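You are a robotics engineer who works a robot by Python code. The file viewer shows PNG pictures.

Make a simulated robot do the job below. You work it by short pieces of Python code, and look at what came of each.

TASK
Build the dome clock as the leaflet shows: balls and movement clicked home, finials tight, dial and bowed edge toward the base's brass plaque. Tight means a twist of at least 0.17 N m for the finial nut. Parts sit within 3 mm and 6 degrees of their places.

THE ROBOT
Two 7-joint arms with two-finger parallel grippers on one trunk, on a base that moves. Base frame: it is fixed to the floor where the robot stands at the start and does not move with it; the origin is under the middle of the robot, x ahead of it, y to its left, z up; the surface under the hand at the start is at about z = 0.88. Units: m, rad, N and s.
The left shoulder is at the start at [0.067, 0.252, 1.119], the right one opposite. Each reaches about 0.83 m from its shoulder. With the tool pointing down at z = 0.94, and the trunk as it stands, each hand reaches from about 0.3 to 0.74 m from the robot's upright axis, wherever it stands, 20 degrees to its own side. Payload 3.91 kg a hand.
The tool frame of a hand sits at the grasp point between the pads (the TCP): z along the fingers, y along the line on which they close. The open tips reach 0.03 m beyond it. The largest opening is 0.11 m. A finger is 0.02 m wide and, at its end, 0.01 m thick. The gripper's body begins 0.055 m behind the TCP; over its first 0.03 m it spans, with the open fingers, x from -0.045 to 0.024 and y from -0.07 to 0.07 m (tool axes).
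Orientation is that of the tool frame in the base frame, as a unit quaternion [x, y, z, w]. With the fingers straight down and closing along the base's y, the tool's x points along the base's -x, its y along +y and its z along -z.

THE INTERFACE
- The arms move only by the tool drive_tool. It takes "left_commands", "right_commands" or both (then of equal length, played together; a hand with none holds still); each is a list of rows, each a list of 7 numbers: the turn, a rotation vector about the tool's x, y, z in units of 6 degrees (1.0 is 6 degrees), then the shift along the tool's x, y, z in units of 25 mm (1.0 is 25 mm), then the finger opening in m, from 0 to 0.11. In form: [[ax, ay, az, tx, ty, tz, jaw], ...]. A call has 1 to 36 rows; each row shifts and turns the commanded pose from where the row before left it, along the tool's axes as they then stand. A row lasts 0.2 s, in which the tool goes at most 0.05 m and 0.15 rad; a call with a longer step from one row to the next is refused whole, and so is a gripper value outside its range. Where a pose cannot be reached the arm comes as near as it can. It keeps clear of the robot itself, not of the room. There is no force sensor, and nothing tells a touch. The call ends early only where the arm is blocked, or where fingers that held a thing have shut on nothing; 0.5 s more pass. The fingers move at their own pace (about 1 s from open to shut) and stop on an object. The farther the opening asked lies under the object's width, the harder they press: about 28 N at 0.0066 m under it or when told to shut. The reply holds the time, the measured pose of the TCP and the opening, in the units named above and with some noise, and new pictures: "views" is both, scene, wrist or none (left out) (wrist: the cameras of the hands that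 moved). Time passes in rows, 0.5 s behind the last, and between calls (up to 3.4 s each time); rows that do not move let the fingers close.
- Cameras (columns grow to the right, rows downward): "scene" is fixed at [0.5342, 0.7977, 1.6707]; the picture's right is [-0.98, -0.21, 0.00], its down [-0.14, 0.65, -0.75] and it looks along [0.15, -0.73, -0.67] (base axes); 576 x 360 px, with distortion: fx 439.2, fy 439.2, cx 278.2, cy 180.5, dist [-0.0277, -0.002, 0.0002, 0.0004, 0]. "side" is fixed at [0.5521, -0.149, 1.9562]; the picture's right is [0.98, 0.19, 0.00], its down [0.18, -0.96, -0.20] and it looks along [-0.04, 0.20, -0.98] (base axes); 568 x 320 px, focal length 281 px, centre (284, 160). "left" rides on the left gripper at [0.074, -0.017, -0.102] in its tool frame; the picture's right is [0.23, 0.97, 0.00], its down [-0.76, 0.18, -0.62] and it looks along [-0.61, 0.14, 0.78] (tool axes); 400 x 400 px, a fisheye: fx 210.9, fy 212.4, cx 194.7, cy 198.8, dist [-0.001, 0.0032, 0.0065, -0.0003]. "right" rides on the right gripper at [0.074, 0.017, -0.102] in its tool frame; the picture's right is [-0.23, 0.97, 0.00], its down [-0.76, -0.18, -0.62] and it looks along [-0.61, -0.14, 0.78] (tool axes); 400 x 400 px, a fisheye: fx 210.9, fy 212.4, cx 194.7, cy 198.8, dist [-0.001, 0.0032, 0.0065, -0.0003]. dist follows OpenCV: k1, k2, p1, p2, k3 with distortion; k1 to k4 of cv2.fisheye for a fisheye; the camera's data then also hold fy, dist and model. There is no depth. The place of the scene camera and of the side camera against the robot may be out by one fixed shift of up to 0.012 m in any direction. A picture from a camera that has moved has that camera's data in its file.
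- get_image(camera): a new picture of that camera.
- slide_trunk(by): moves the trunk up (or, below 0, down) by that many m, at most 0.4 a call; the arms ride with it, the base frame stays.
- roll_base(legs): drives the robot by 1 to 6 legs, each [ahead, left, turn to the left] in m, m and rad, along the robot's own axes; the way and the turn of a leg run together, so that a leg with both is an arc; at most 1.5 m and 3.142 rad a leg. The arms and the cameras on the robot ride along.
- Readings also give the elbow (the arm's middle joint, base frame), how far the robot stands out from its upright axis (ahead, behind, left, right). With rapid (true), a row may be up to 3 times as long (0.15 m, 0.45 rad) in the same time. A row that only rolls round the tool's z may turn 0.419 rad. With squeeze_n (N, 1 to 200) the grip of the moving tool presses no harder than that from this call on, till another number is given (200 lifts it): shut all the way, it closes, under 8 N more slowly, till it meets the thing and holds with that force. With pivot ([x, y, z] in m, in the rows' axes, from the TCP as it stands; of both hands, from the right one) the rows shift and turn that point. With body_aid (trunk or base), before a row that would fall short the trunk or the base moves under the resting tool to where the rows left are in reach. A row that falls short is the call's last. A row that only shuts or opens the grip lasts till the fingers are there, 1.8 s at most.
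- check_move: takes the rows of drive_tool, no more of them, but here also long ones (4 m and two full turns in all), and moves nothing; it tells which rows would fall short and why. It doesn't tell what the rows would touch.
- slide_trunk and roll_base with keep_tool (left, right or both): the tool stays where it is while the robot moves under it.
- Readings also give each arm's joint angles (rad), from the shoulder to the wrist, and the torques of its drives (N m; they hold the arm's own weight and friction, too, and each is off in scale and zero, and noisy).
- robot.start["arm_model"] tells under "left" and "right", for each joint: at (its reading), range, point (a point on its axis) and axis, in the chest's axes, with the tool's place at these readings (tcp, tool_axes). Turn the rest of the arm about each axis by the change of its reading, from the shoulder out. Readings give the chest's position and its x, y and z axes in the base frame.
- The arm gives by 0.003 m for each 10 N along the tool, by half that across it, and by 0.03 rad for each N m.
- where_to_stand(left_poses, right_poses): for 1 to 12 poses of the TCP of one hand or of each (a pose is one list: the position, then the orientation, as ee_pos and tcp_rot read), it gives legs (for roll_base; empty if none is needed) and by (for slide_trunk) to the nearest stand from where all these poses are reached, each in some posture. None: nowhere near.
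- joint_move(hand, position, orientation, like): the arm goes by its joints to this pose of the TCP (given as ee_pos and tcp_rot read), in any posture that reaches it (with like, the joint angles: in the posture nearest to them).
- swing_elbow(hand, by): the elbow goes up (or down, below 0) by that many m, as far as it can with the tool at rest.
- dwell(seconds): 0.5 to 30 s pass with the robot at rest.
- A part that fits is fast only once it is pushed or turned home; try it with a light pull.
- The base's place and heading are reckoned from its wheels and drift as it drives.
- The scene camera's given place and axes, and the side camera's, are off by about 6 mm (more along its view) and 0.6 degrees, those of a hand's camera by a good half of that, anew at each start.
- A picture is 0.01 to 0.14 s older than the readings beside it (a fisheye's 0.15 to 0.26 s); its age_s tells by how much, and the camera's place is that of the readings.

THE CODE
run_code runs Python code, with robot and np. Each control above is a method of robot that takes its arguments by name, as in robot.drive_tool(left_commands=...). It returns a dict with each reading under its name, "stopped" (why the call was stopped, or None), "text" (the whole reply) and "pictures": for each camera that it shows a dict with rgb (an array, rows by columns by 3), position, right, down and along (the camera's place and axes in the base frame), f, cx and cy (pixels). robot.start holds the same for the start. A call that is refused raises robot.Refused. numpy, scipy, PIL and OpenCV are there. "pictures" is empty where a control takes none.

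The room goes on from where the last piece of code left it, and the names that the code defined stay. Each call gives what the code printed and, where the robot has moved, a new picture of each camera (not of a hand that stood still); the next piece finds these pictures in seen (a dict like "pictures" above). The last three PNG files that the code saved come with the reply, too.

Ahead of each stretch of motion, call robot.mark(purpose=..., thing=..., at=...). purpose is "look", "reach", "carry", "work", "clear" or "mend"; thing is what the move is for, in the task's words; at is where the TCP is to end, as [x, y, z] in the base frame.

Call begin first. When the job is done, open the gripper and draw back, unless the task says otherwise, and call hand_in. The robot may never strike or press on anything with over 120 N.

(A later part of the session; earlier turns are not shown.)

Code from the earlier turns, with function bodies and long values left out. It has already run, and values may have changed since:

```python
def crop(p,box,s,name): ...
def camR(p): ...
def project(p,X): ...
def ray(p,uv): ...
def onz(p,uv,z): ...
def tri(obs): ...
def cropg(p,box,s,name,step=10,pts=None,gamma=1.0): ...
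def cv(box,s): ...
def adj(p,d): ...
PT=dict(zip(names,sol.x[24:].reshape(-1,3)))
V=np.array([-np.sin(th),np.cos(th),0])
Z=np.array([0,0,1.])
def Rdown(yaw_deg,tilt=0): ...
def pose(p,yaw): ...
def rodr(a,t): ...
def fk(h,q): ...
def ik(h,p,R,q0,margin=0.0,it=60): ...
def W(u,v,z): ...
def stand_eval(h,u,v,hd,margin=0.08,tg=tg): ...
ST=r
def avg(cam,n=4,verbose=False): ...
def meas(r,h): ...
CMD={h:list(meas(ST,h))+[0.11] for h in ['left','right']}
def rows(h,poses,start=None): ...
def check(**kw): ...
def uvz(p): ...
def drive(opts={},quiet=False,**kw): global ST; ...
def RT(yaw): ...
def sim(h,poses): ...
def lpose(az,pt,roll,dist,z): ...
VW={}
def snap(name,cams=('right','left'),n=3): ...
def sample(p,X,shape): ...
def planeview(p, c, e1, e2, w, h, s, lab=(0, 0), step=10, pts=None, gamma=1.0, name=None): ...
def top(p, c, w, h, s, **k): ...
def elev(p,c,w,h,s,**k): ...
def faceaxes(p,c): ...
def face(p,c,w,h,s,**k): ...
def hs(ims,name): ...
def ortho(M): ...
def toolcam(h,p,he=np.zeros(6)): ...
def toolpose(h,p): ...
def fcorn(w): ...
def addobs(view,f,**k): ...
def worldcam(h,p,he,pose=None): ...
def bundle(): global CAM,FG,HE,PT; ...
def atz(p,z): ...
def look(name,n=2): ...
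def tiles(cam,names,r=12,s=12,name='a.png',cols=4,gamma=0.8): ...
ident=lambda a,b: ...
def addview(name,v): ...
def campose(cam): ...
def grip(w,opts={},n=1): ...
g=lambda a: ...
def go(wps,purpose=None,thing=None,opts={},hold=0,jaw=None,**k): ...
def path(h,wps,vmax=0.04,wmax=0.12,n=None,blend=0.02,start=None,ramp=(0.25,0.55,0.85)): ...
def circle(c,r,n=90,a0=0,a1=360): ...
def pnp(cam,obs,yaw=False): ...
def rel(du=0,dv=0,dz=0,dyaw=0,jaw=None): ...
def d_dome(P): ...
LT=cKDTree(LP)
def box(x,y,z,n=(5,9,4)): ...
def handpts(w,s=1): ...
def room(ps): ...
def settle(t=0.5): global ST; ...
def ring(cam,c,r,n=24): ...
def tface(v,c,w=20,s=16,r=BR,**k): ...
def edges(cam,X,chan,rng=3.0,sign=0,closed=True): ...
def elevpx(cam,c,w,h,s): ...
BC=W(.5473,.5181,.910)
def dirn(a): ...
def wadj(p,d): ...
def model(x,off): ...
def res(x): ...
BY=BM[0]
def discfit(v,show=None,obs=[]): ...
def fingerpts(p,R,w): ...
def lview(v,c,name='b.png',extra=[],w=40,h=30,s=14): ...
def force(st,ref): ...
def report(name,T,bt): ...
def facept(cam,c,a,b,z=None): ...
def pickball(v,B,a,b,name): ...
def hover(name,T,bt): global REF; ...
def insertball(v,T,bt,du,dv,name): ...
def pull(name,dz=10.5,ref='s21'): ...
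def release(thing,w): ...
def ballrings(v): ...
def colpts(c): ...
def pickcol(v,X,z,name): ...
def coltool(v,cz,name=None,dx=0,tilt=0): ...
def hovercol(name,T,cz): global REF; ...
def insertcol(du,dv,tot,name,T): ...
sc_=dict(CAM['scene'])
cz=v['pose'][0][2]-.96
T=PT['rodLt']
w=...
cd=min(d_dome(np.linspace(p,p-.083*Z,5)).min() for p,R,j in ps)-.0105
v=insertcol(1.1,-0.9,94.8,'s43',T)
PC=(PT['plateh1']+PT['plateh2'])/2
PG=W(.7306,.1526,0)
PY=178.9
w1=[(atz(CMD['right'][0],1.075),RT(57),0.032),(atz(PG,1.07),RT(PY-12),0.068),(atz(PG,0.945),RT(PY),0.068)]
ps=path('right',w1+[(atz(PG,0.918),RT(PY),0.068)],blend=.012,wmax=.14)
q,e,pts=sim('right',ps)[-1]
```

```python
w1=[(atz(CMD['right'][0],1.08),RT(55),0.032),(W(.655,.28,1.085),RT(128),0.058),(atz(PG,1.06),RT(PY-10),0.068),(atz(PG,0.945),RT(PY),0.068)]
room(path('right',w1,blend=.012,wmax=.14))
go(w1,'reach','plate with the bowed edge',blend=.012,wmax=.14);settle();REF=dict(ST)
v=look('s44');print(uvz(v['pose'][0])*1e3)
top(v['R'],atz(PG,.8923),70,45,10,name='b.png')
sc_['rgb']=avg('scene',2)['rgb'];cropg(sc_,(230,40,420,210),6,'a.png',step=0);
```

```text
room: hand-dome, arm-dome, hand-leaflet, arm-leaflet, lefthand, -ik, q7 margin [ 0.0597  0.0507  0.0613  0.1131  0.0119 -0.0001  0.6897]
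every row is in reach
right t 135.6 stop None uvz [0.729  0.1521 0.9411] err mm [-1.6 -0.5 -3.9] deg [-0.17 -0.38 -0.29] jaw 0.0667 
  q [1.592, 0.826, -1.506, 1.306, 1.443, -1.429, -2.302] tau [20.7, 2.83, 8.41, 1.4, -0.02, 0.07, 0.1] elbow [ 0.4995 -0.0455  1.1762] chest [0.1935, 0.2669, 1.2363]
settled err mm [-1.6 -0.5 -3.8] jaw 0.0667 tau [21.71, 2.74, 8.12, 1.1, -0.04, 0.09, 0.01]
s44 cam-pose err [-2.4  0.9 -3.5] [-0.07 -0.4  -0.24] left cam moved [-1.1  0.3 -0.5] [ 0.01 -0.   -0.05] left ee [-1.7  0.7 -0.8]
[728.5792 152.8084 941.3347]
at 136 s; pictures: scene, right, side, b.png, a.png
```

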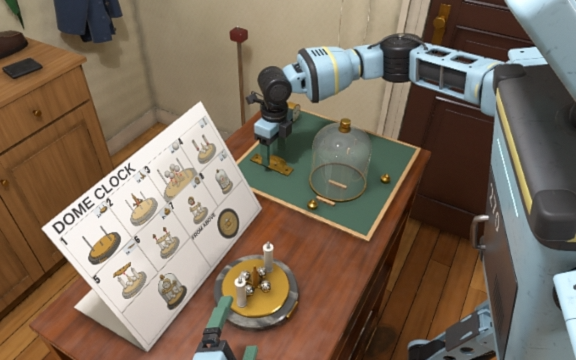

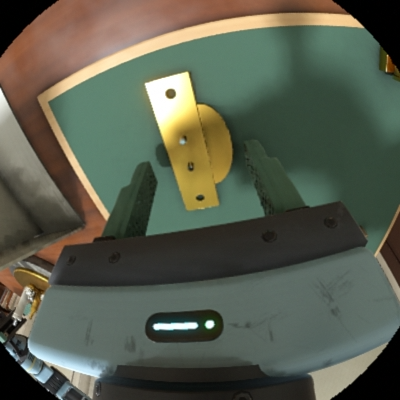

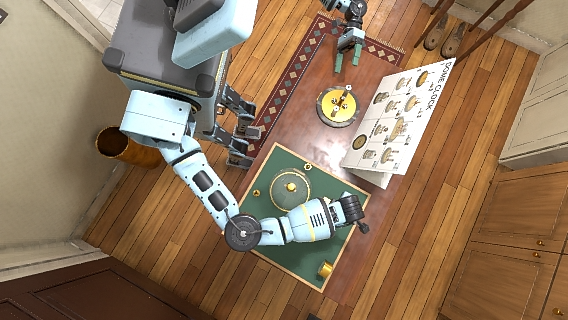

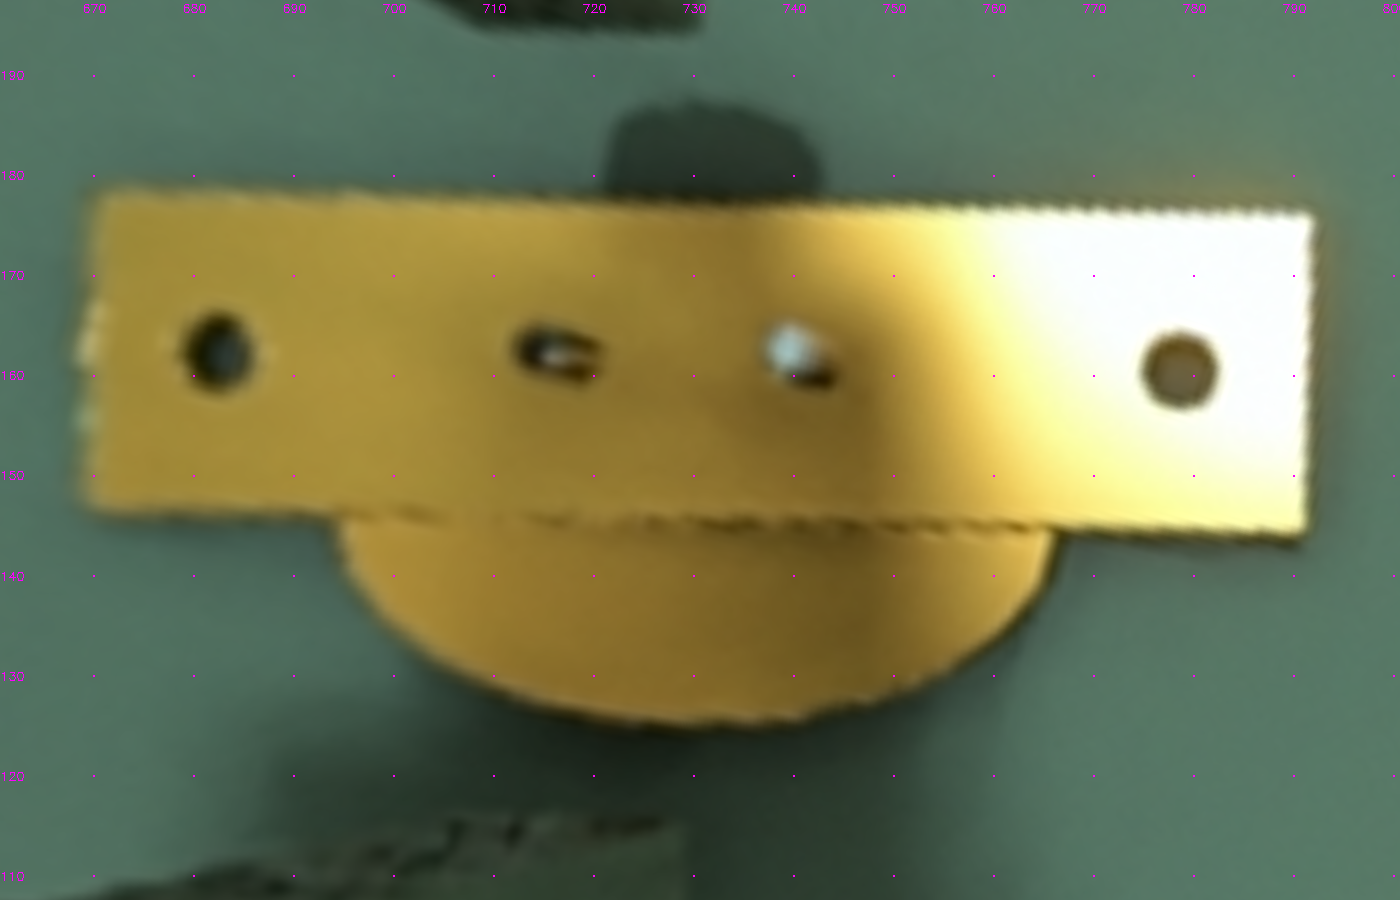

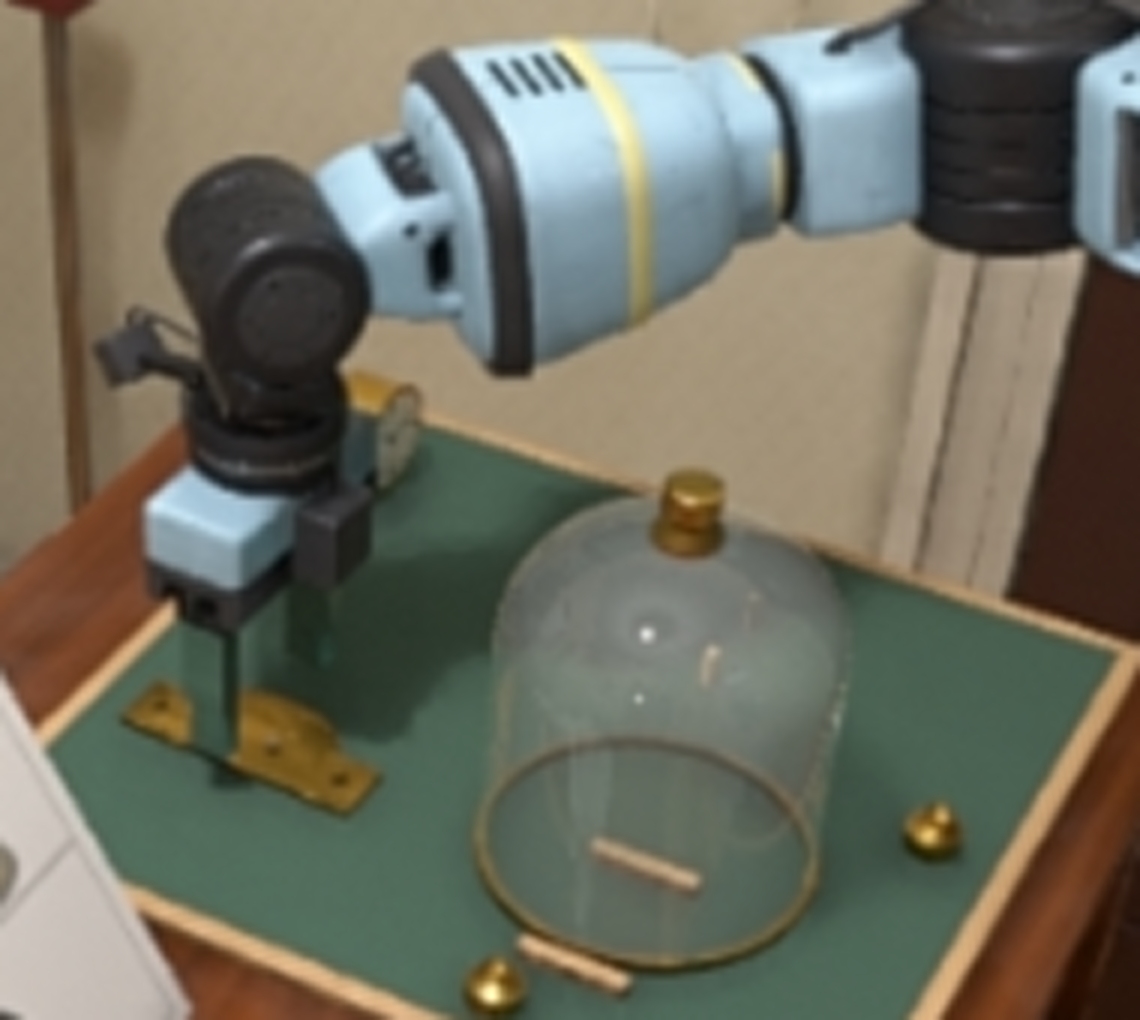

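```python
def corrected(v,X,R,jaw=None,pose=None):
    p,Q=pose or v['pose'];c=CMD['right'];return (c[0]+X-p,R*Q.inv()*c[1],c[2] if jaw is None else jaw)
go([corrected(v,W(.7304,.1514,.9182),RT(PY),0.064)],'reach','plate with the bowed edge',n=4)
print(force(ST,REF))
grip(0.0);print(force(ST,REF))
v=look('s45');print(uvz(v['pose'][0])*1e3)
top(v['R'],atz(PG,.8923),70,45,10,name='b.png')
elev(v['L'],atz(PG,.91),70,35,9,name='a.png',gamma=.7);
```

```text
right t 137.2 stop None uvz [0.7333 0.1516 0.9183] err mm [ 0.9  0.4 -3.6] deg [ 0.11 -0.   -0.09] jaw 0.0639 
  q [1.553, 0.805, -1.506, 1.251, 1.442, -1.396, -2.34] tau [21.25, 2.89, 7.82, 1.27, -0.15, 0.07, 0.03] elbow [ 0.4984 -0.0414  1.1677] chest [0.1936, 0.267, 1.2363]
[-0.2  0.3  0.8]
right t 138.3 stop None uvz [0.7333 0.1516 0.9184] err mm [ 0.9  0.4 -3.5] deg [-0.01 -0.02 -0.09] jaw 0.0514 
  q [1.553, 0.805, -1.506, 1.253, 1.44, -1.396, -2.339] tau [20.96, 2.71, 8.02, 1.51, -0.07, 0.13, 0.03] elbow [ 0.4984 -0.0414  1.1677] chest [0.1936, 0.2669, 1.2363]
[-0.1 -0.2  0.9]
s45 cam-pose err [-1.8  1.7 -3.5] [ 0.04 -0.08 -0.  ] left cam moved [-1.   0.3 -0.5] [ 0.01 -0.   -0.05] left ee [-1.7  0.7 -0.8]
[731.9792 152.2553 918.4076]
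at 138 s; pictures: scene, right, side, b.png, a.png
```

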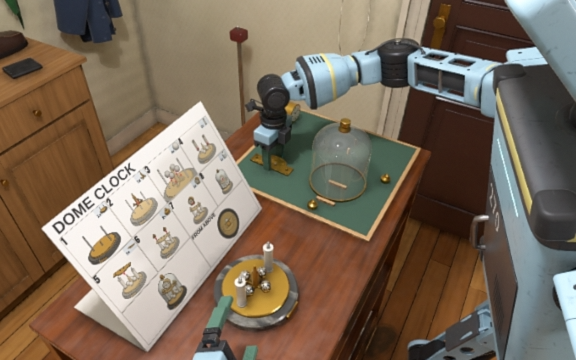

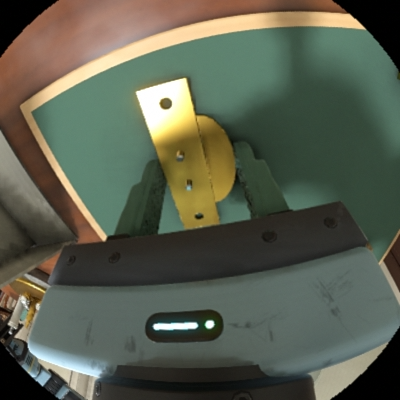

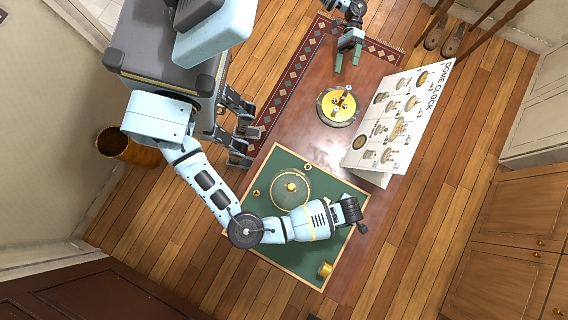

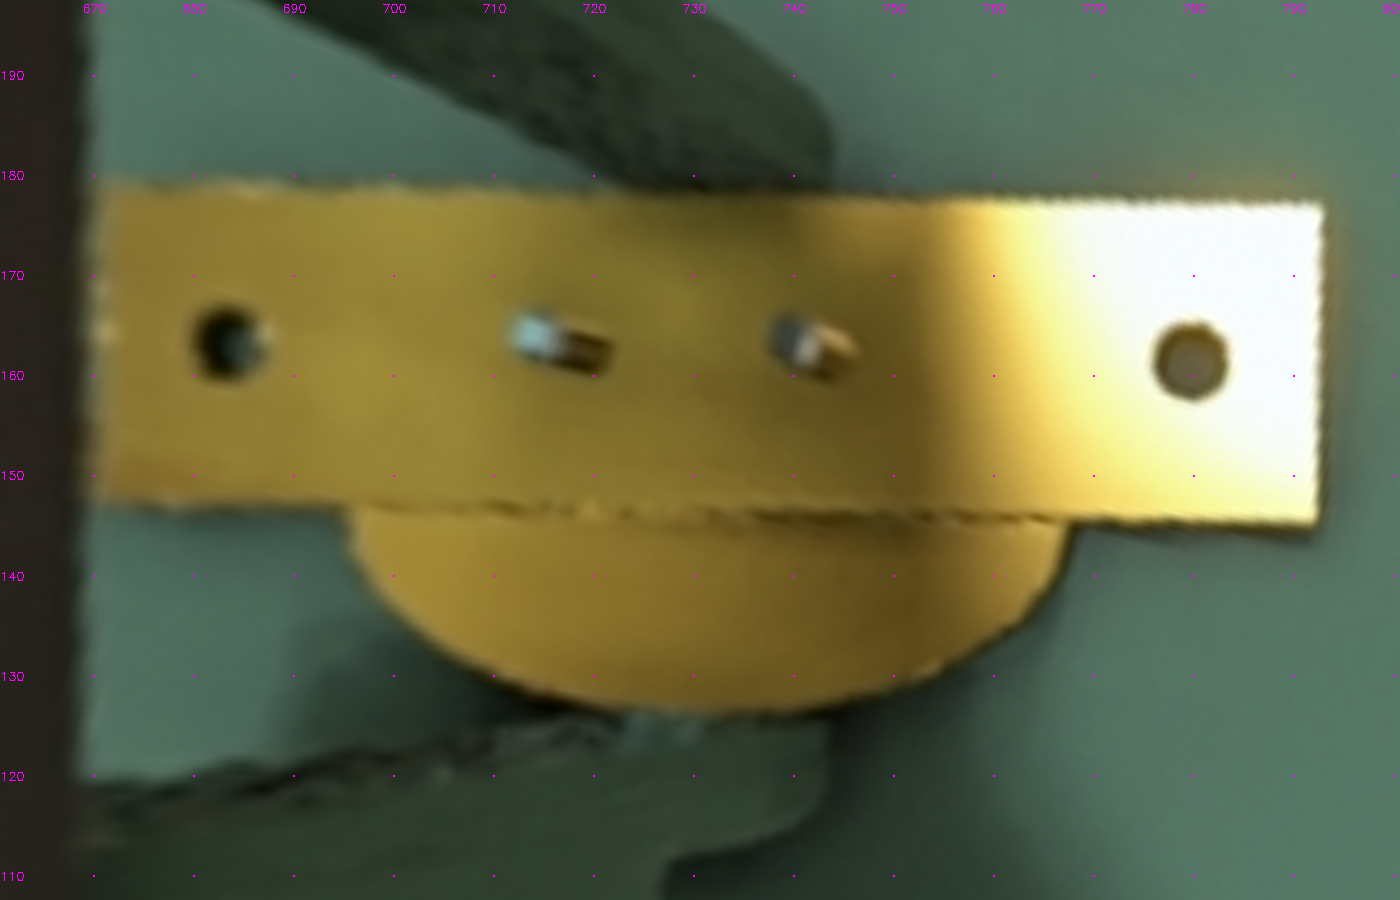

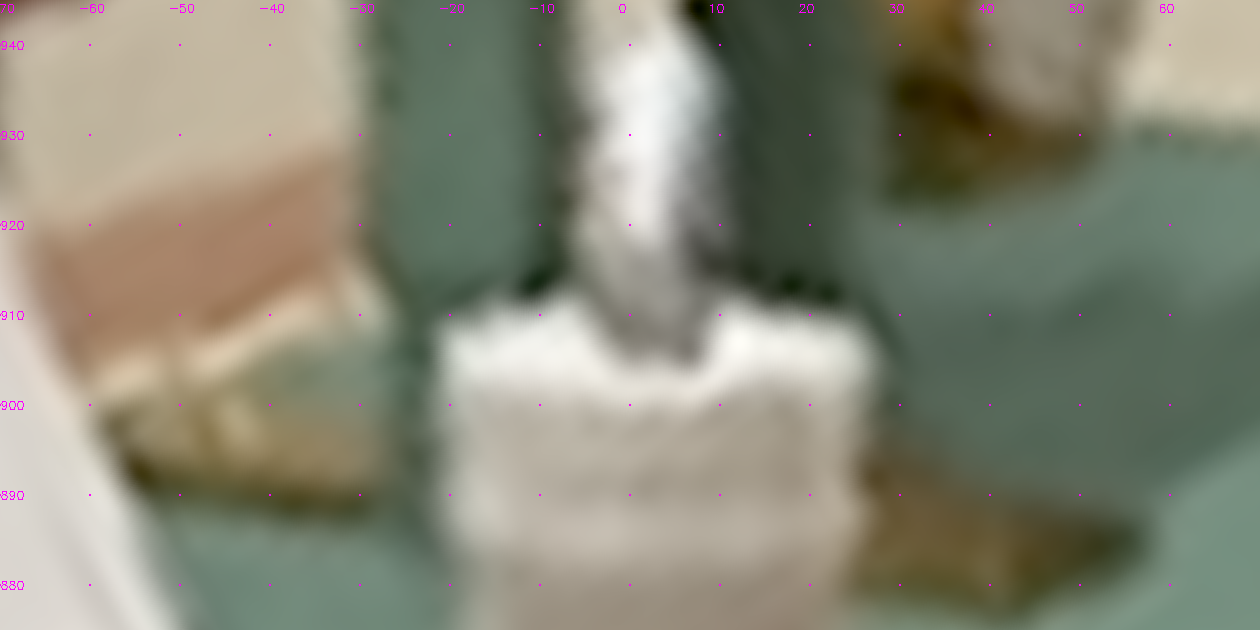

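```python
p,R=v['pose'];HT=R.inv().apply(np.array([W(.6835,.1632,.8923),W(.7797,.1615,.8923)])-p);print(HT)
hm=HT.mean(0);hd=HT[1]-HT[0];ang=np.degrees(np.arctan2(hd[1],hd[0]));print(ang)
RP=RT(90+BY+ang);print(uvz(RP.apply(hd)),uvz(PT['rodRt']-PT['rodLt']))
TP=atz(BC,.9972+.0045+.007)-RP.apply(hm);print(uvz(TP))
go([rel(0,0,25)],'carry','plate with the bowed edge',n=3)
v=look('s46')
def holefind(v,X):
    out=[]
    for uv in project(v['T'],X):
        x0,y0=int(round(uv[0])),int(round(uv[1]));g=v['right']['rgb'][y0-8:y0+9,x0-8:x0+9,0]
        wgt=np.clip((np.median(g)+g.min())/2-g,0,15);yy,xx=np.mgrid[-8:9,-8:9]
        out.append(np.array([x0+(wgt*xx).sum()/wgt.sum(),y0+(wgt*yy).sum()/wgt.sum()])-uv)
    return np.array(out)
d0=holefind(VW['s45'],HT);d1=holefind(v,HT);print(d0,d1)
w=[(atz(CMD['right'][0],1.07),RT(PY-8),0),(W(.665,.27,1.09),RT(140),0),(atz(TP,1.085),RP,0),(TP+.002*Z,RP,0)]
ps=path('right',w,blend=.014,vmax=.034);room(ps)
PL=box((-.062,.062),(-.026,.026),(.026,.03),(9,3,2))
print('plate-dome',min(d_dome(p+R.apply(PL)).min() for p,R,j in ps),'plate-leaflet',min(LT.query(p+R.apply(PL))[0].min() for p,R,j in ps))
```

```text
[[-0.0485 -0.0102  0.0264]
 [ 0.0477 -0.0099  0.0258]]
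0.1345165924731038
[-0.0008 -0.0962  0.0005] [-0.0008 -0.096   0.    ]
[0.5372 0.5178 1.0348]
right t 139.4 stop None uvz [0.7325 0.1502 0.9429] err mm [ 0.1 -1.  -4. ] deg [-0.01 -0.02 -0.09] jaw 0.0514 
  q [1.587, 0.82, -1.489, 1.281, 1.449, -1.447, -2.33] tau [22.9, 2.02, 8.48, 1.52, -0.06, -0.02, 0.06] elbow [ 0.4997 -0.0444  1.1761] chest [0.1944, 0.2676, 1.2366]
s46 cam-pose err [-1.6  0.1 -3.1] [ 0.06  0.09 -0.01] left cam moved [-0.9  0.4 -0.5] [ 0.01  0.   -0.05] left ee [-1.5  0.8 -0.8]
[[ 0.1201  0.3791]
 [ 0.3478 -0.1471]] [[ 0.2213  0.5409]
 [ 0.346  -0.1323]]
room: hand-dome, arm-dome, hand-leaflet, arm-leaflet, lefthand, -ik, q7 margin [ 0.067   0.0566  0.0713  0.1158  0.0802 -0.0001  0.6849]
every row is in reach
plate-dome 0.04636011457824476 plate-leaflet 0.06331994397309279
at 139 s; pictures: scene, right, side
```

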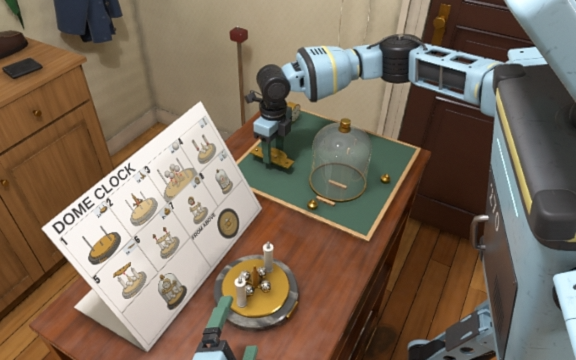

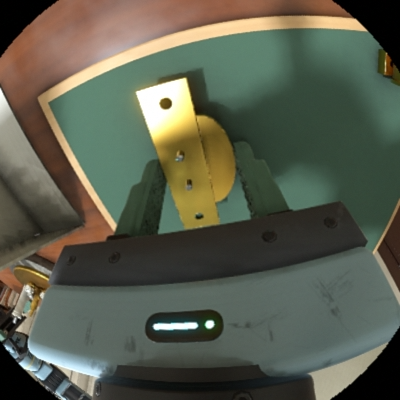

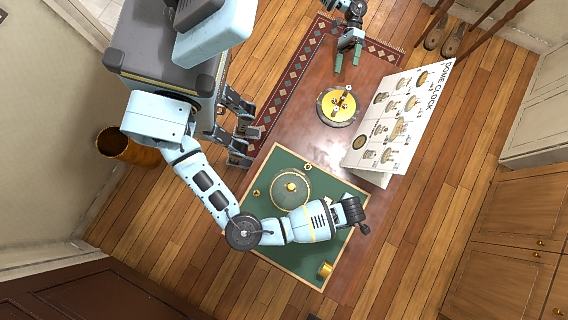

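```python
r=go(w,'carry','plate with the bowed edge',blend=.014,vmax=.034)
settle();REF=dict(ST)
v=look('s47');discfit(v,'a.png');print(holefind(v,HT))
p,R=v['fp'];H=p+R.apply(HT);print('holes-rods',uvz(H-[PT['rodLt'],PT['rodRt']])*1e3)
def platepts(p,R): return p+R.apply(np.array([hm+[x,y,z] for x in(-.0612,.0612) for y in(-.016,.016) for z in(0,.004)]))
elev(v['L'],atz(BC,1.0),65,30,11,name='b.png',step=5,pts=np.r_[H,platepts(p,R),[PT['rodLt'],PT['rodRt']]],gamma=.8);
```

```text
right t 144.1 stop None uvz [0.5355 0.5167 1.0339] err mm [-1.8 -1.1 -2.9] deg [ 0.09 -0.07  0.24] jaw 0.0514 
  q [1.754, 0.038, -1.499, 1.279, 1.489, -1.614, 0.002] tau [24.18, -0.39, 8.32, 0.78, -0.01, 0.02, 0.01] elbow [0.5058 0.2119 1.2116] chest [0.1945, 0.2678, 1.2366]
settled err mm [-1.7 -1.1 -2.6] jaw 0.0514 tau [22.33, -0.65, 8.5, 1.13, -0.11, 0.13, 0.04]
s47 cam-pose err [-0.2  1.1 -2. ] [ 0.2  -0.04  0.18] left cam moved [-1.   0.5 -0.6] [ 0.01  0.   -0.04] left ee [-1.7  0.9 -0.8]
discfit n 104 rms 0.3 tool [ 535.26  519.49 1033.76] minus cmd [-1.98  1.72 -3.07]
[[0.2054 0.7293]
 [0.6398 1.0137]]
holes-rods [[-2.1334  1.9274 10.3187]
 [-1.7852  1.7105 10.6195]]
at 145 s; pictures: scene, right, side, a.png, b.png
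```

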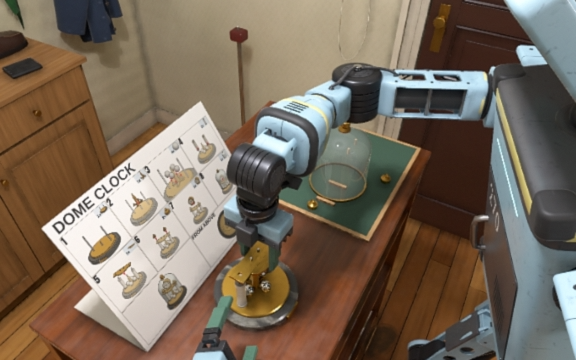

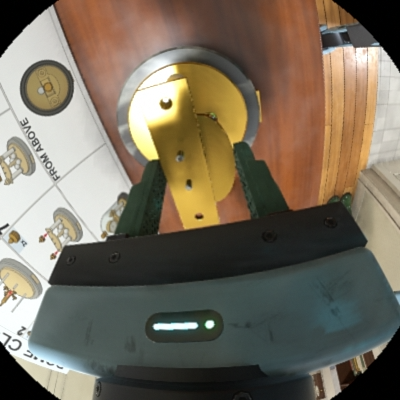

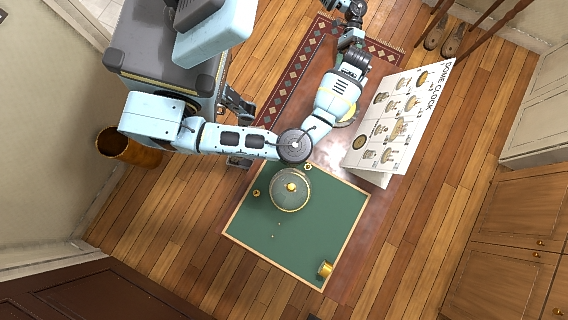

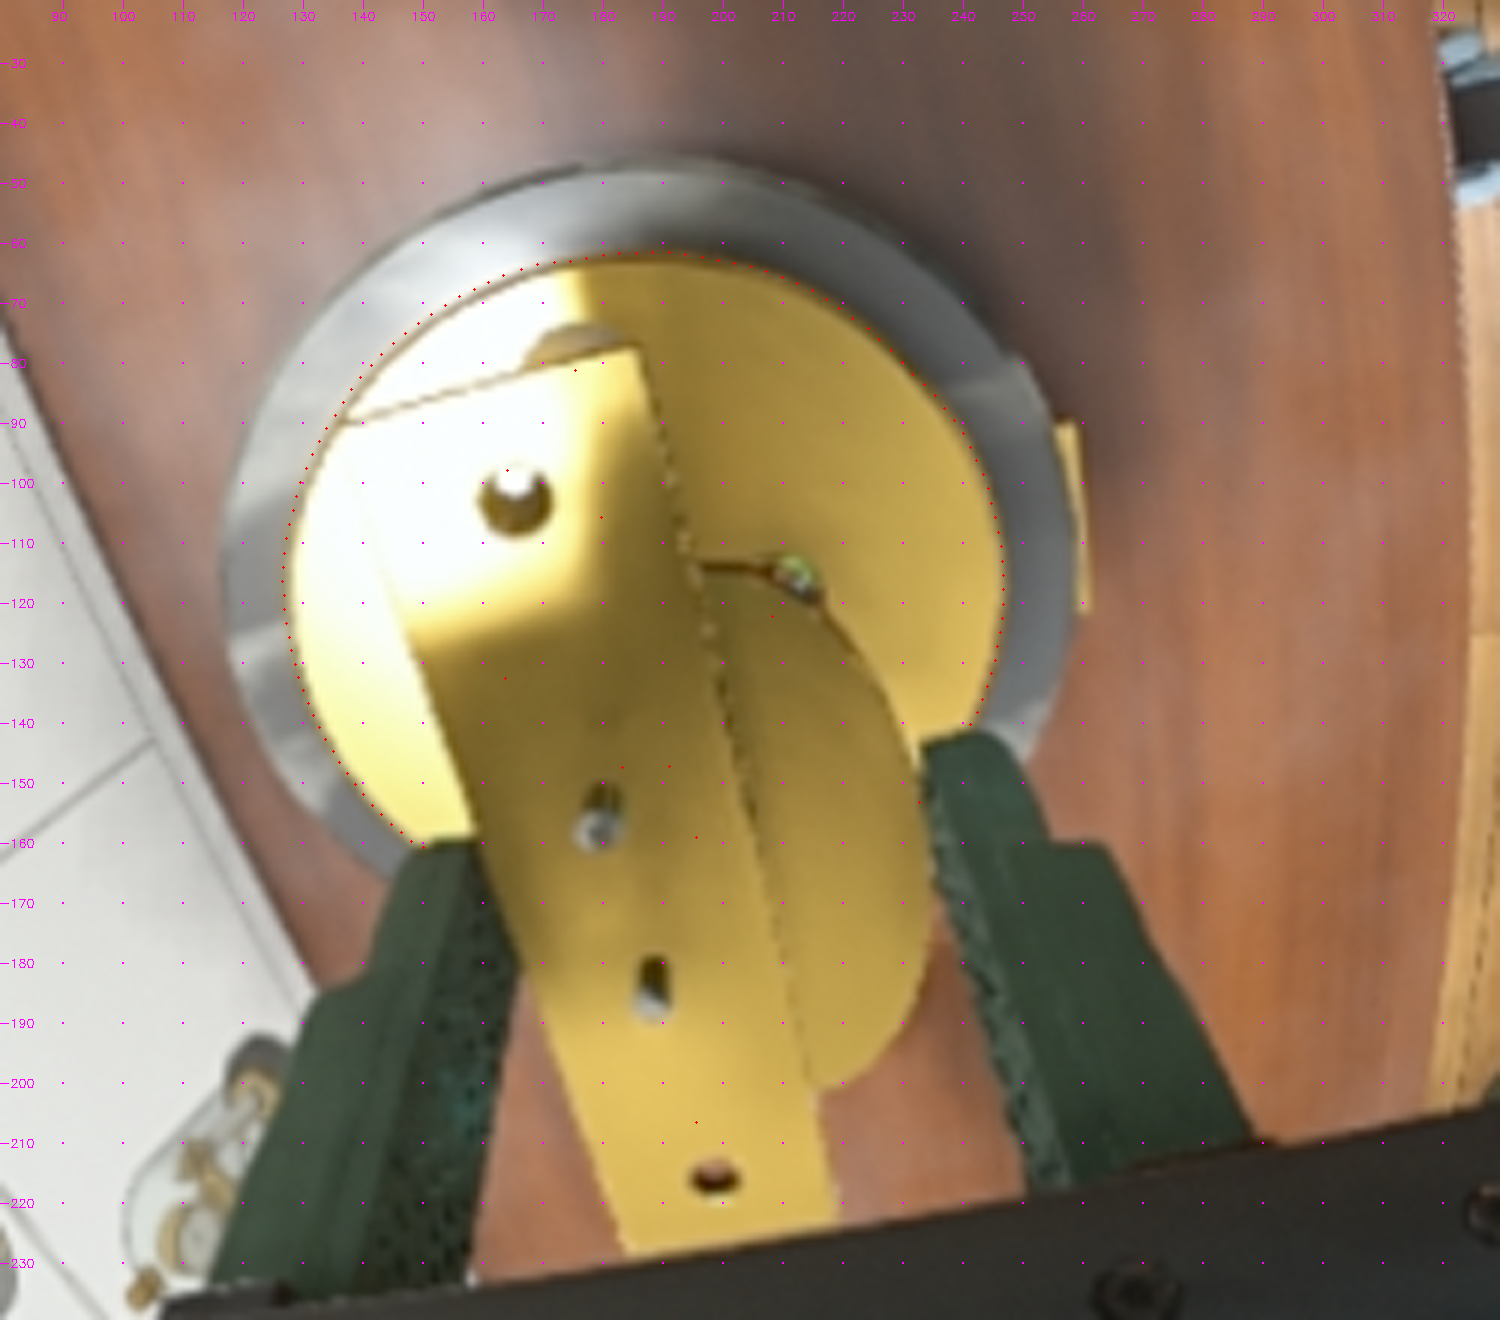

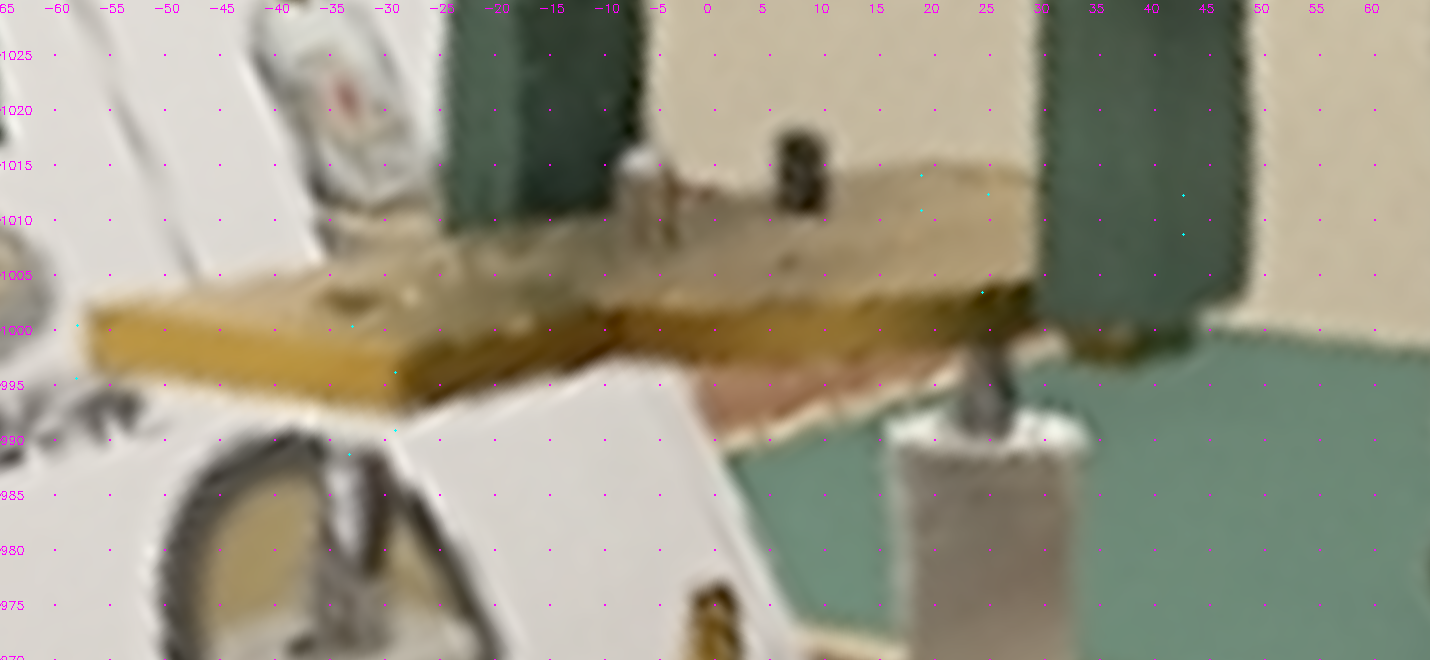

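```python
p,R=v['fp'];zr=p[2]+.0015-.9972
tip=np.array([HT[1][0],HT[1][1],zr])
hs([cropg(v['T'],(150,88,180,118),22,None,step=5,pts=project(v['T'],np.r_[circle(HT[1],.0038,20),circle(tip,.0022,12)]),gamma=1.2),
    cropg(v['T'],(160,66,192,96),22,None,step=5,pts=project(v['T'],circle(tip+.0872*Z,.0102,36)),gamma=1.2)],'a.png')
for uv in [(165.2,99.3)]:
    X=onz(v['T'],uv,zr)[0];print(uvz(R.apply(X-tip))*1e3)
```

```text
[ 1.5764 -0.3581  0.0005]
at 145 s; pictures: a.png
```

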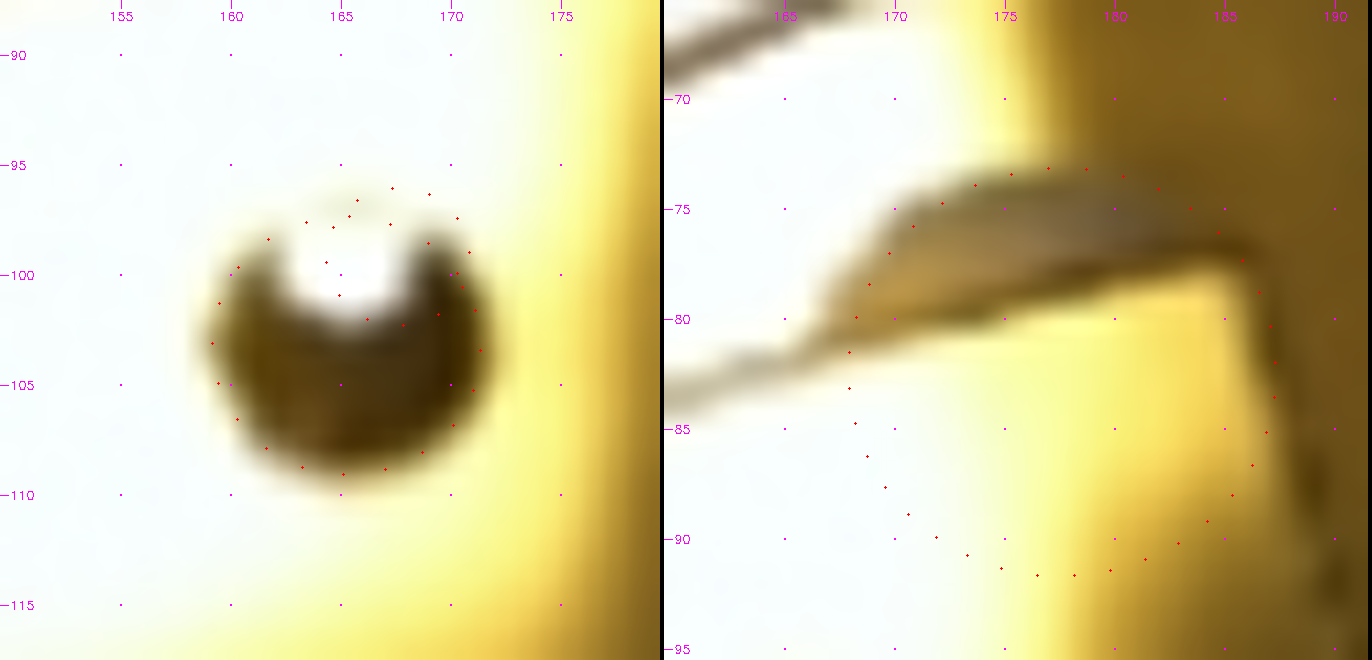

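```python
go([rel(1.6,-0.9,-3,-0.2),rel(1.6,-0.9,-13,-0.2)],'carry','plate with the bowed edge',n=5,blend=0)
print(force(ST,REF))
v=look('s48');discfit(v)
p,R=v['fp'];H=p+R.apply(HT);print('holes-rods',uvz(H-[PT['rodLt'],PT['rodRt']])*1e3)
cropg(v['T'],(120,70,260,230),7,'a.png',pts=project(v['T'],np.r_[circle(HT[1],.0038,12),circle(HT[0],.0038,12)]))
elev(v['L'],atz(BC,1.0),65,30,11,name='b.png',step=5,pts=np.r_[H,platepts(p,R),[PT['rodLt'],PT['rodRt']]],gamma=.8);
```

```text
right t 145.9 stop None uvz [0.5392 0.5178 1.0214] err mm [ 0.4  0.9 -2.4] deg [ 0.16  0.03 -0.13] jaw 0.0514 
  q [1.735, 0.038, -1.508, 1.271, 1.473, -1.597, 0.002] tau [22.68, -0.22, 8.24, 0.95, -0.11, 0.12, -0.01] elbow [0.5035 0.213  1.2052] chest [0.1944, 0.2678, 1.2366]
[-0.2  0.1  0.2]
s48 cam-pose err [ 0.5  1.4 -3.1] [ 0.31 -0.01 -0.08] left cam moved [-1.   0.3 -0.5] [ 0.01 -0.   -0.05] left ee [-1.6  0.8 -0.8]
discfit n 101 rms 0.3 tool [ 537.38  519.   1022.29] minus cmd [-1.47  2.12 -1.54]
holes-rods [[ 0.3833  1.3789 -1.0895]
 [-0.1291  1.1698 -0.934 ]]
at 146 s; pictures: scene, right, side, a.png, b.png
```

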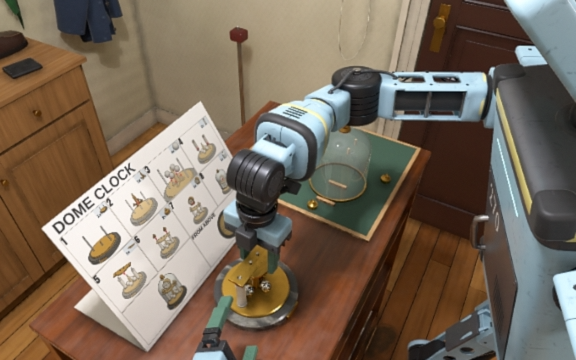

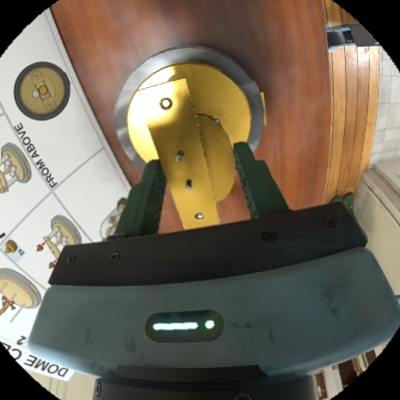

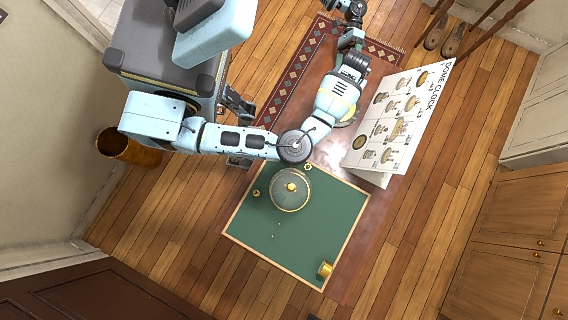

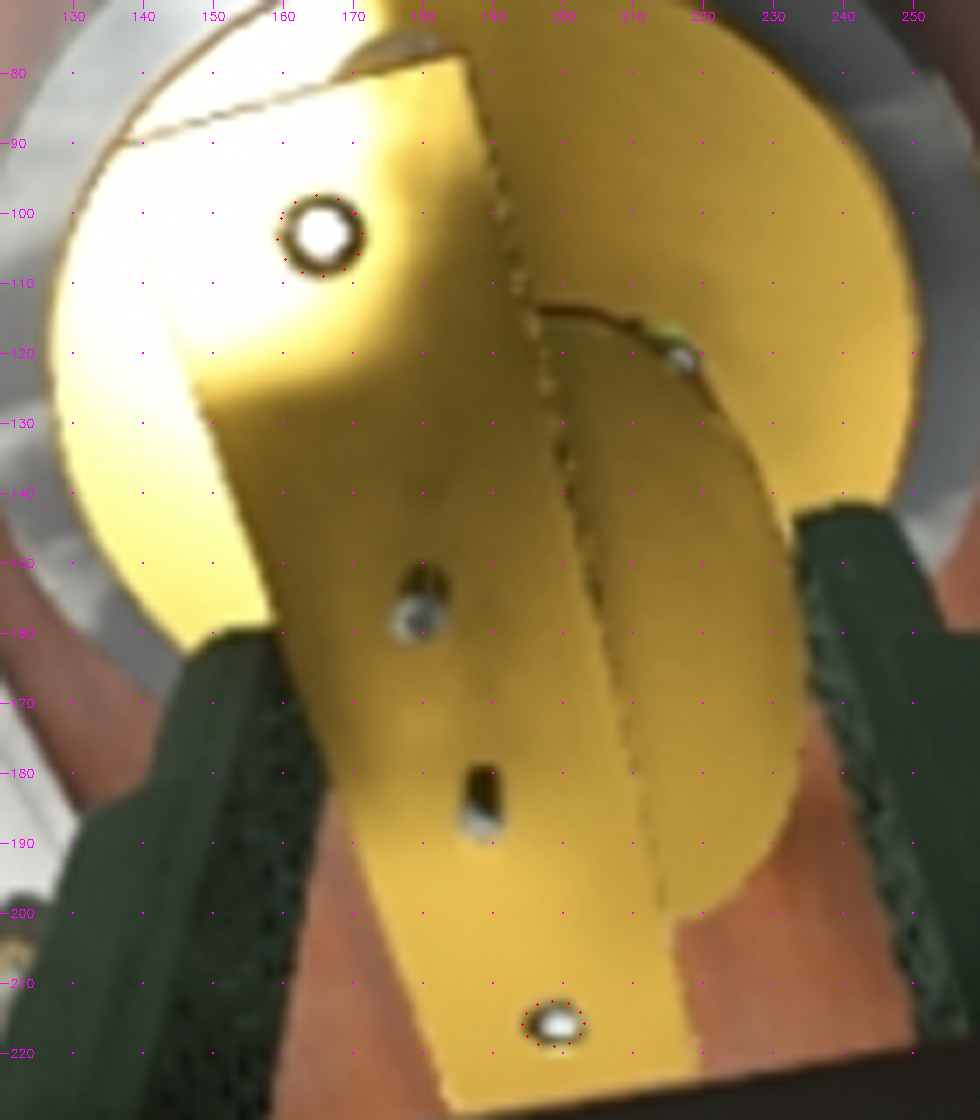

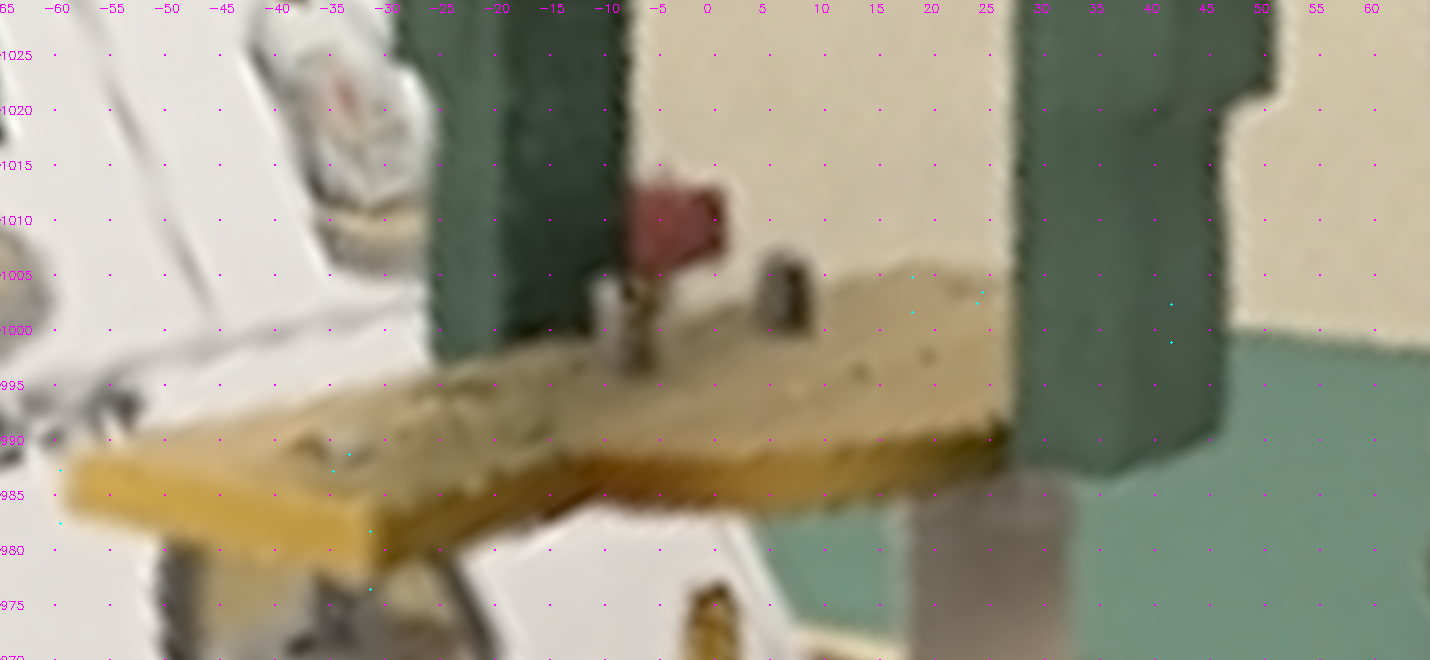

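```python
go([rel(-0.1,-0.1,-12)],'carry','plate with the bowed edge',n=4)
print(force(ST,REF))
v=look('s49')
elev(v['L'],atz(BC,.99),65,30,11,name='b.png',step=5,gamma=.8)
F1=PT['fin1'];F2=PT['fin2']
hs([face(VW['s22']['R'],F1,22,22,10,step=5),face(VW['s21']['R'],F1,22,22,10,step=5),face(VW['s40']['R'],F1,22,22,10,step=5)],'a.png')
hs([elev(VW['s13']['L'],F2,22,22,14,step=5),elev(VW['s36']['L'],F2,22,22,14,step=5),elev(VW['s40']['R'],F1,22,22,14,step=5)],'c.png')
```

```text
right t 146.8 stop None uvz [0.5384 0.516  1.0146] err mm [-0.3 -0.8  2.8] deg [ 0.53 -0.24  0.03] jaw 0.0514 
  q [1.721, 0.04, -1.513, 1.272, 1.457, -1.587, 0.002] tau [15.46, -1.19, 4.51, 1.05, 0.01, 0.32, 0.1] elbow [0.5054 0.211  1.1993] chest [0.1932, 0.2677, 1.2369]
[ 0.7 -1.2 13.9]
s49 cam-pose err [-0.1  1.3  2.3] [ 0.34 -0.35 -0.02] left cam moved [-1.5 -1.2 -0.1] [ 0.01  0.11 -0.  ] left ee [-1.9 -0.2 -1.4]
at 147 s; pictures: scene, right, side, b.png, a.png, c.png
```

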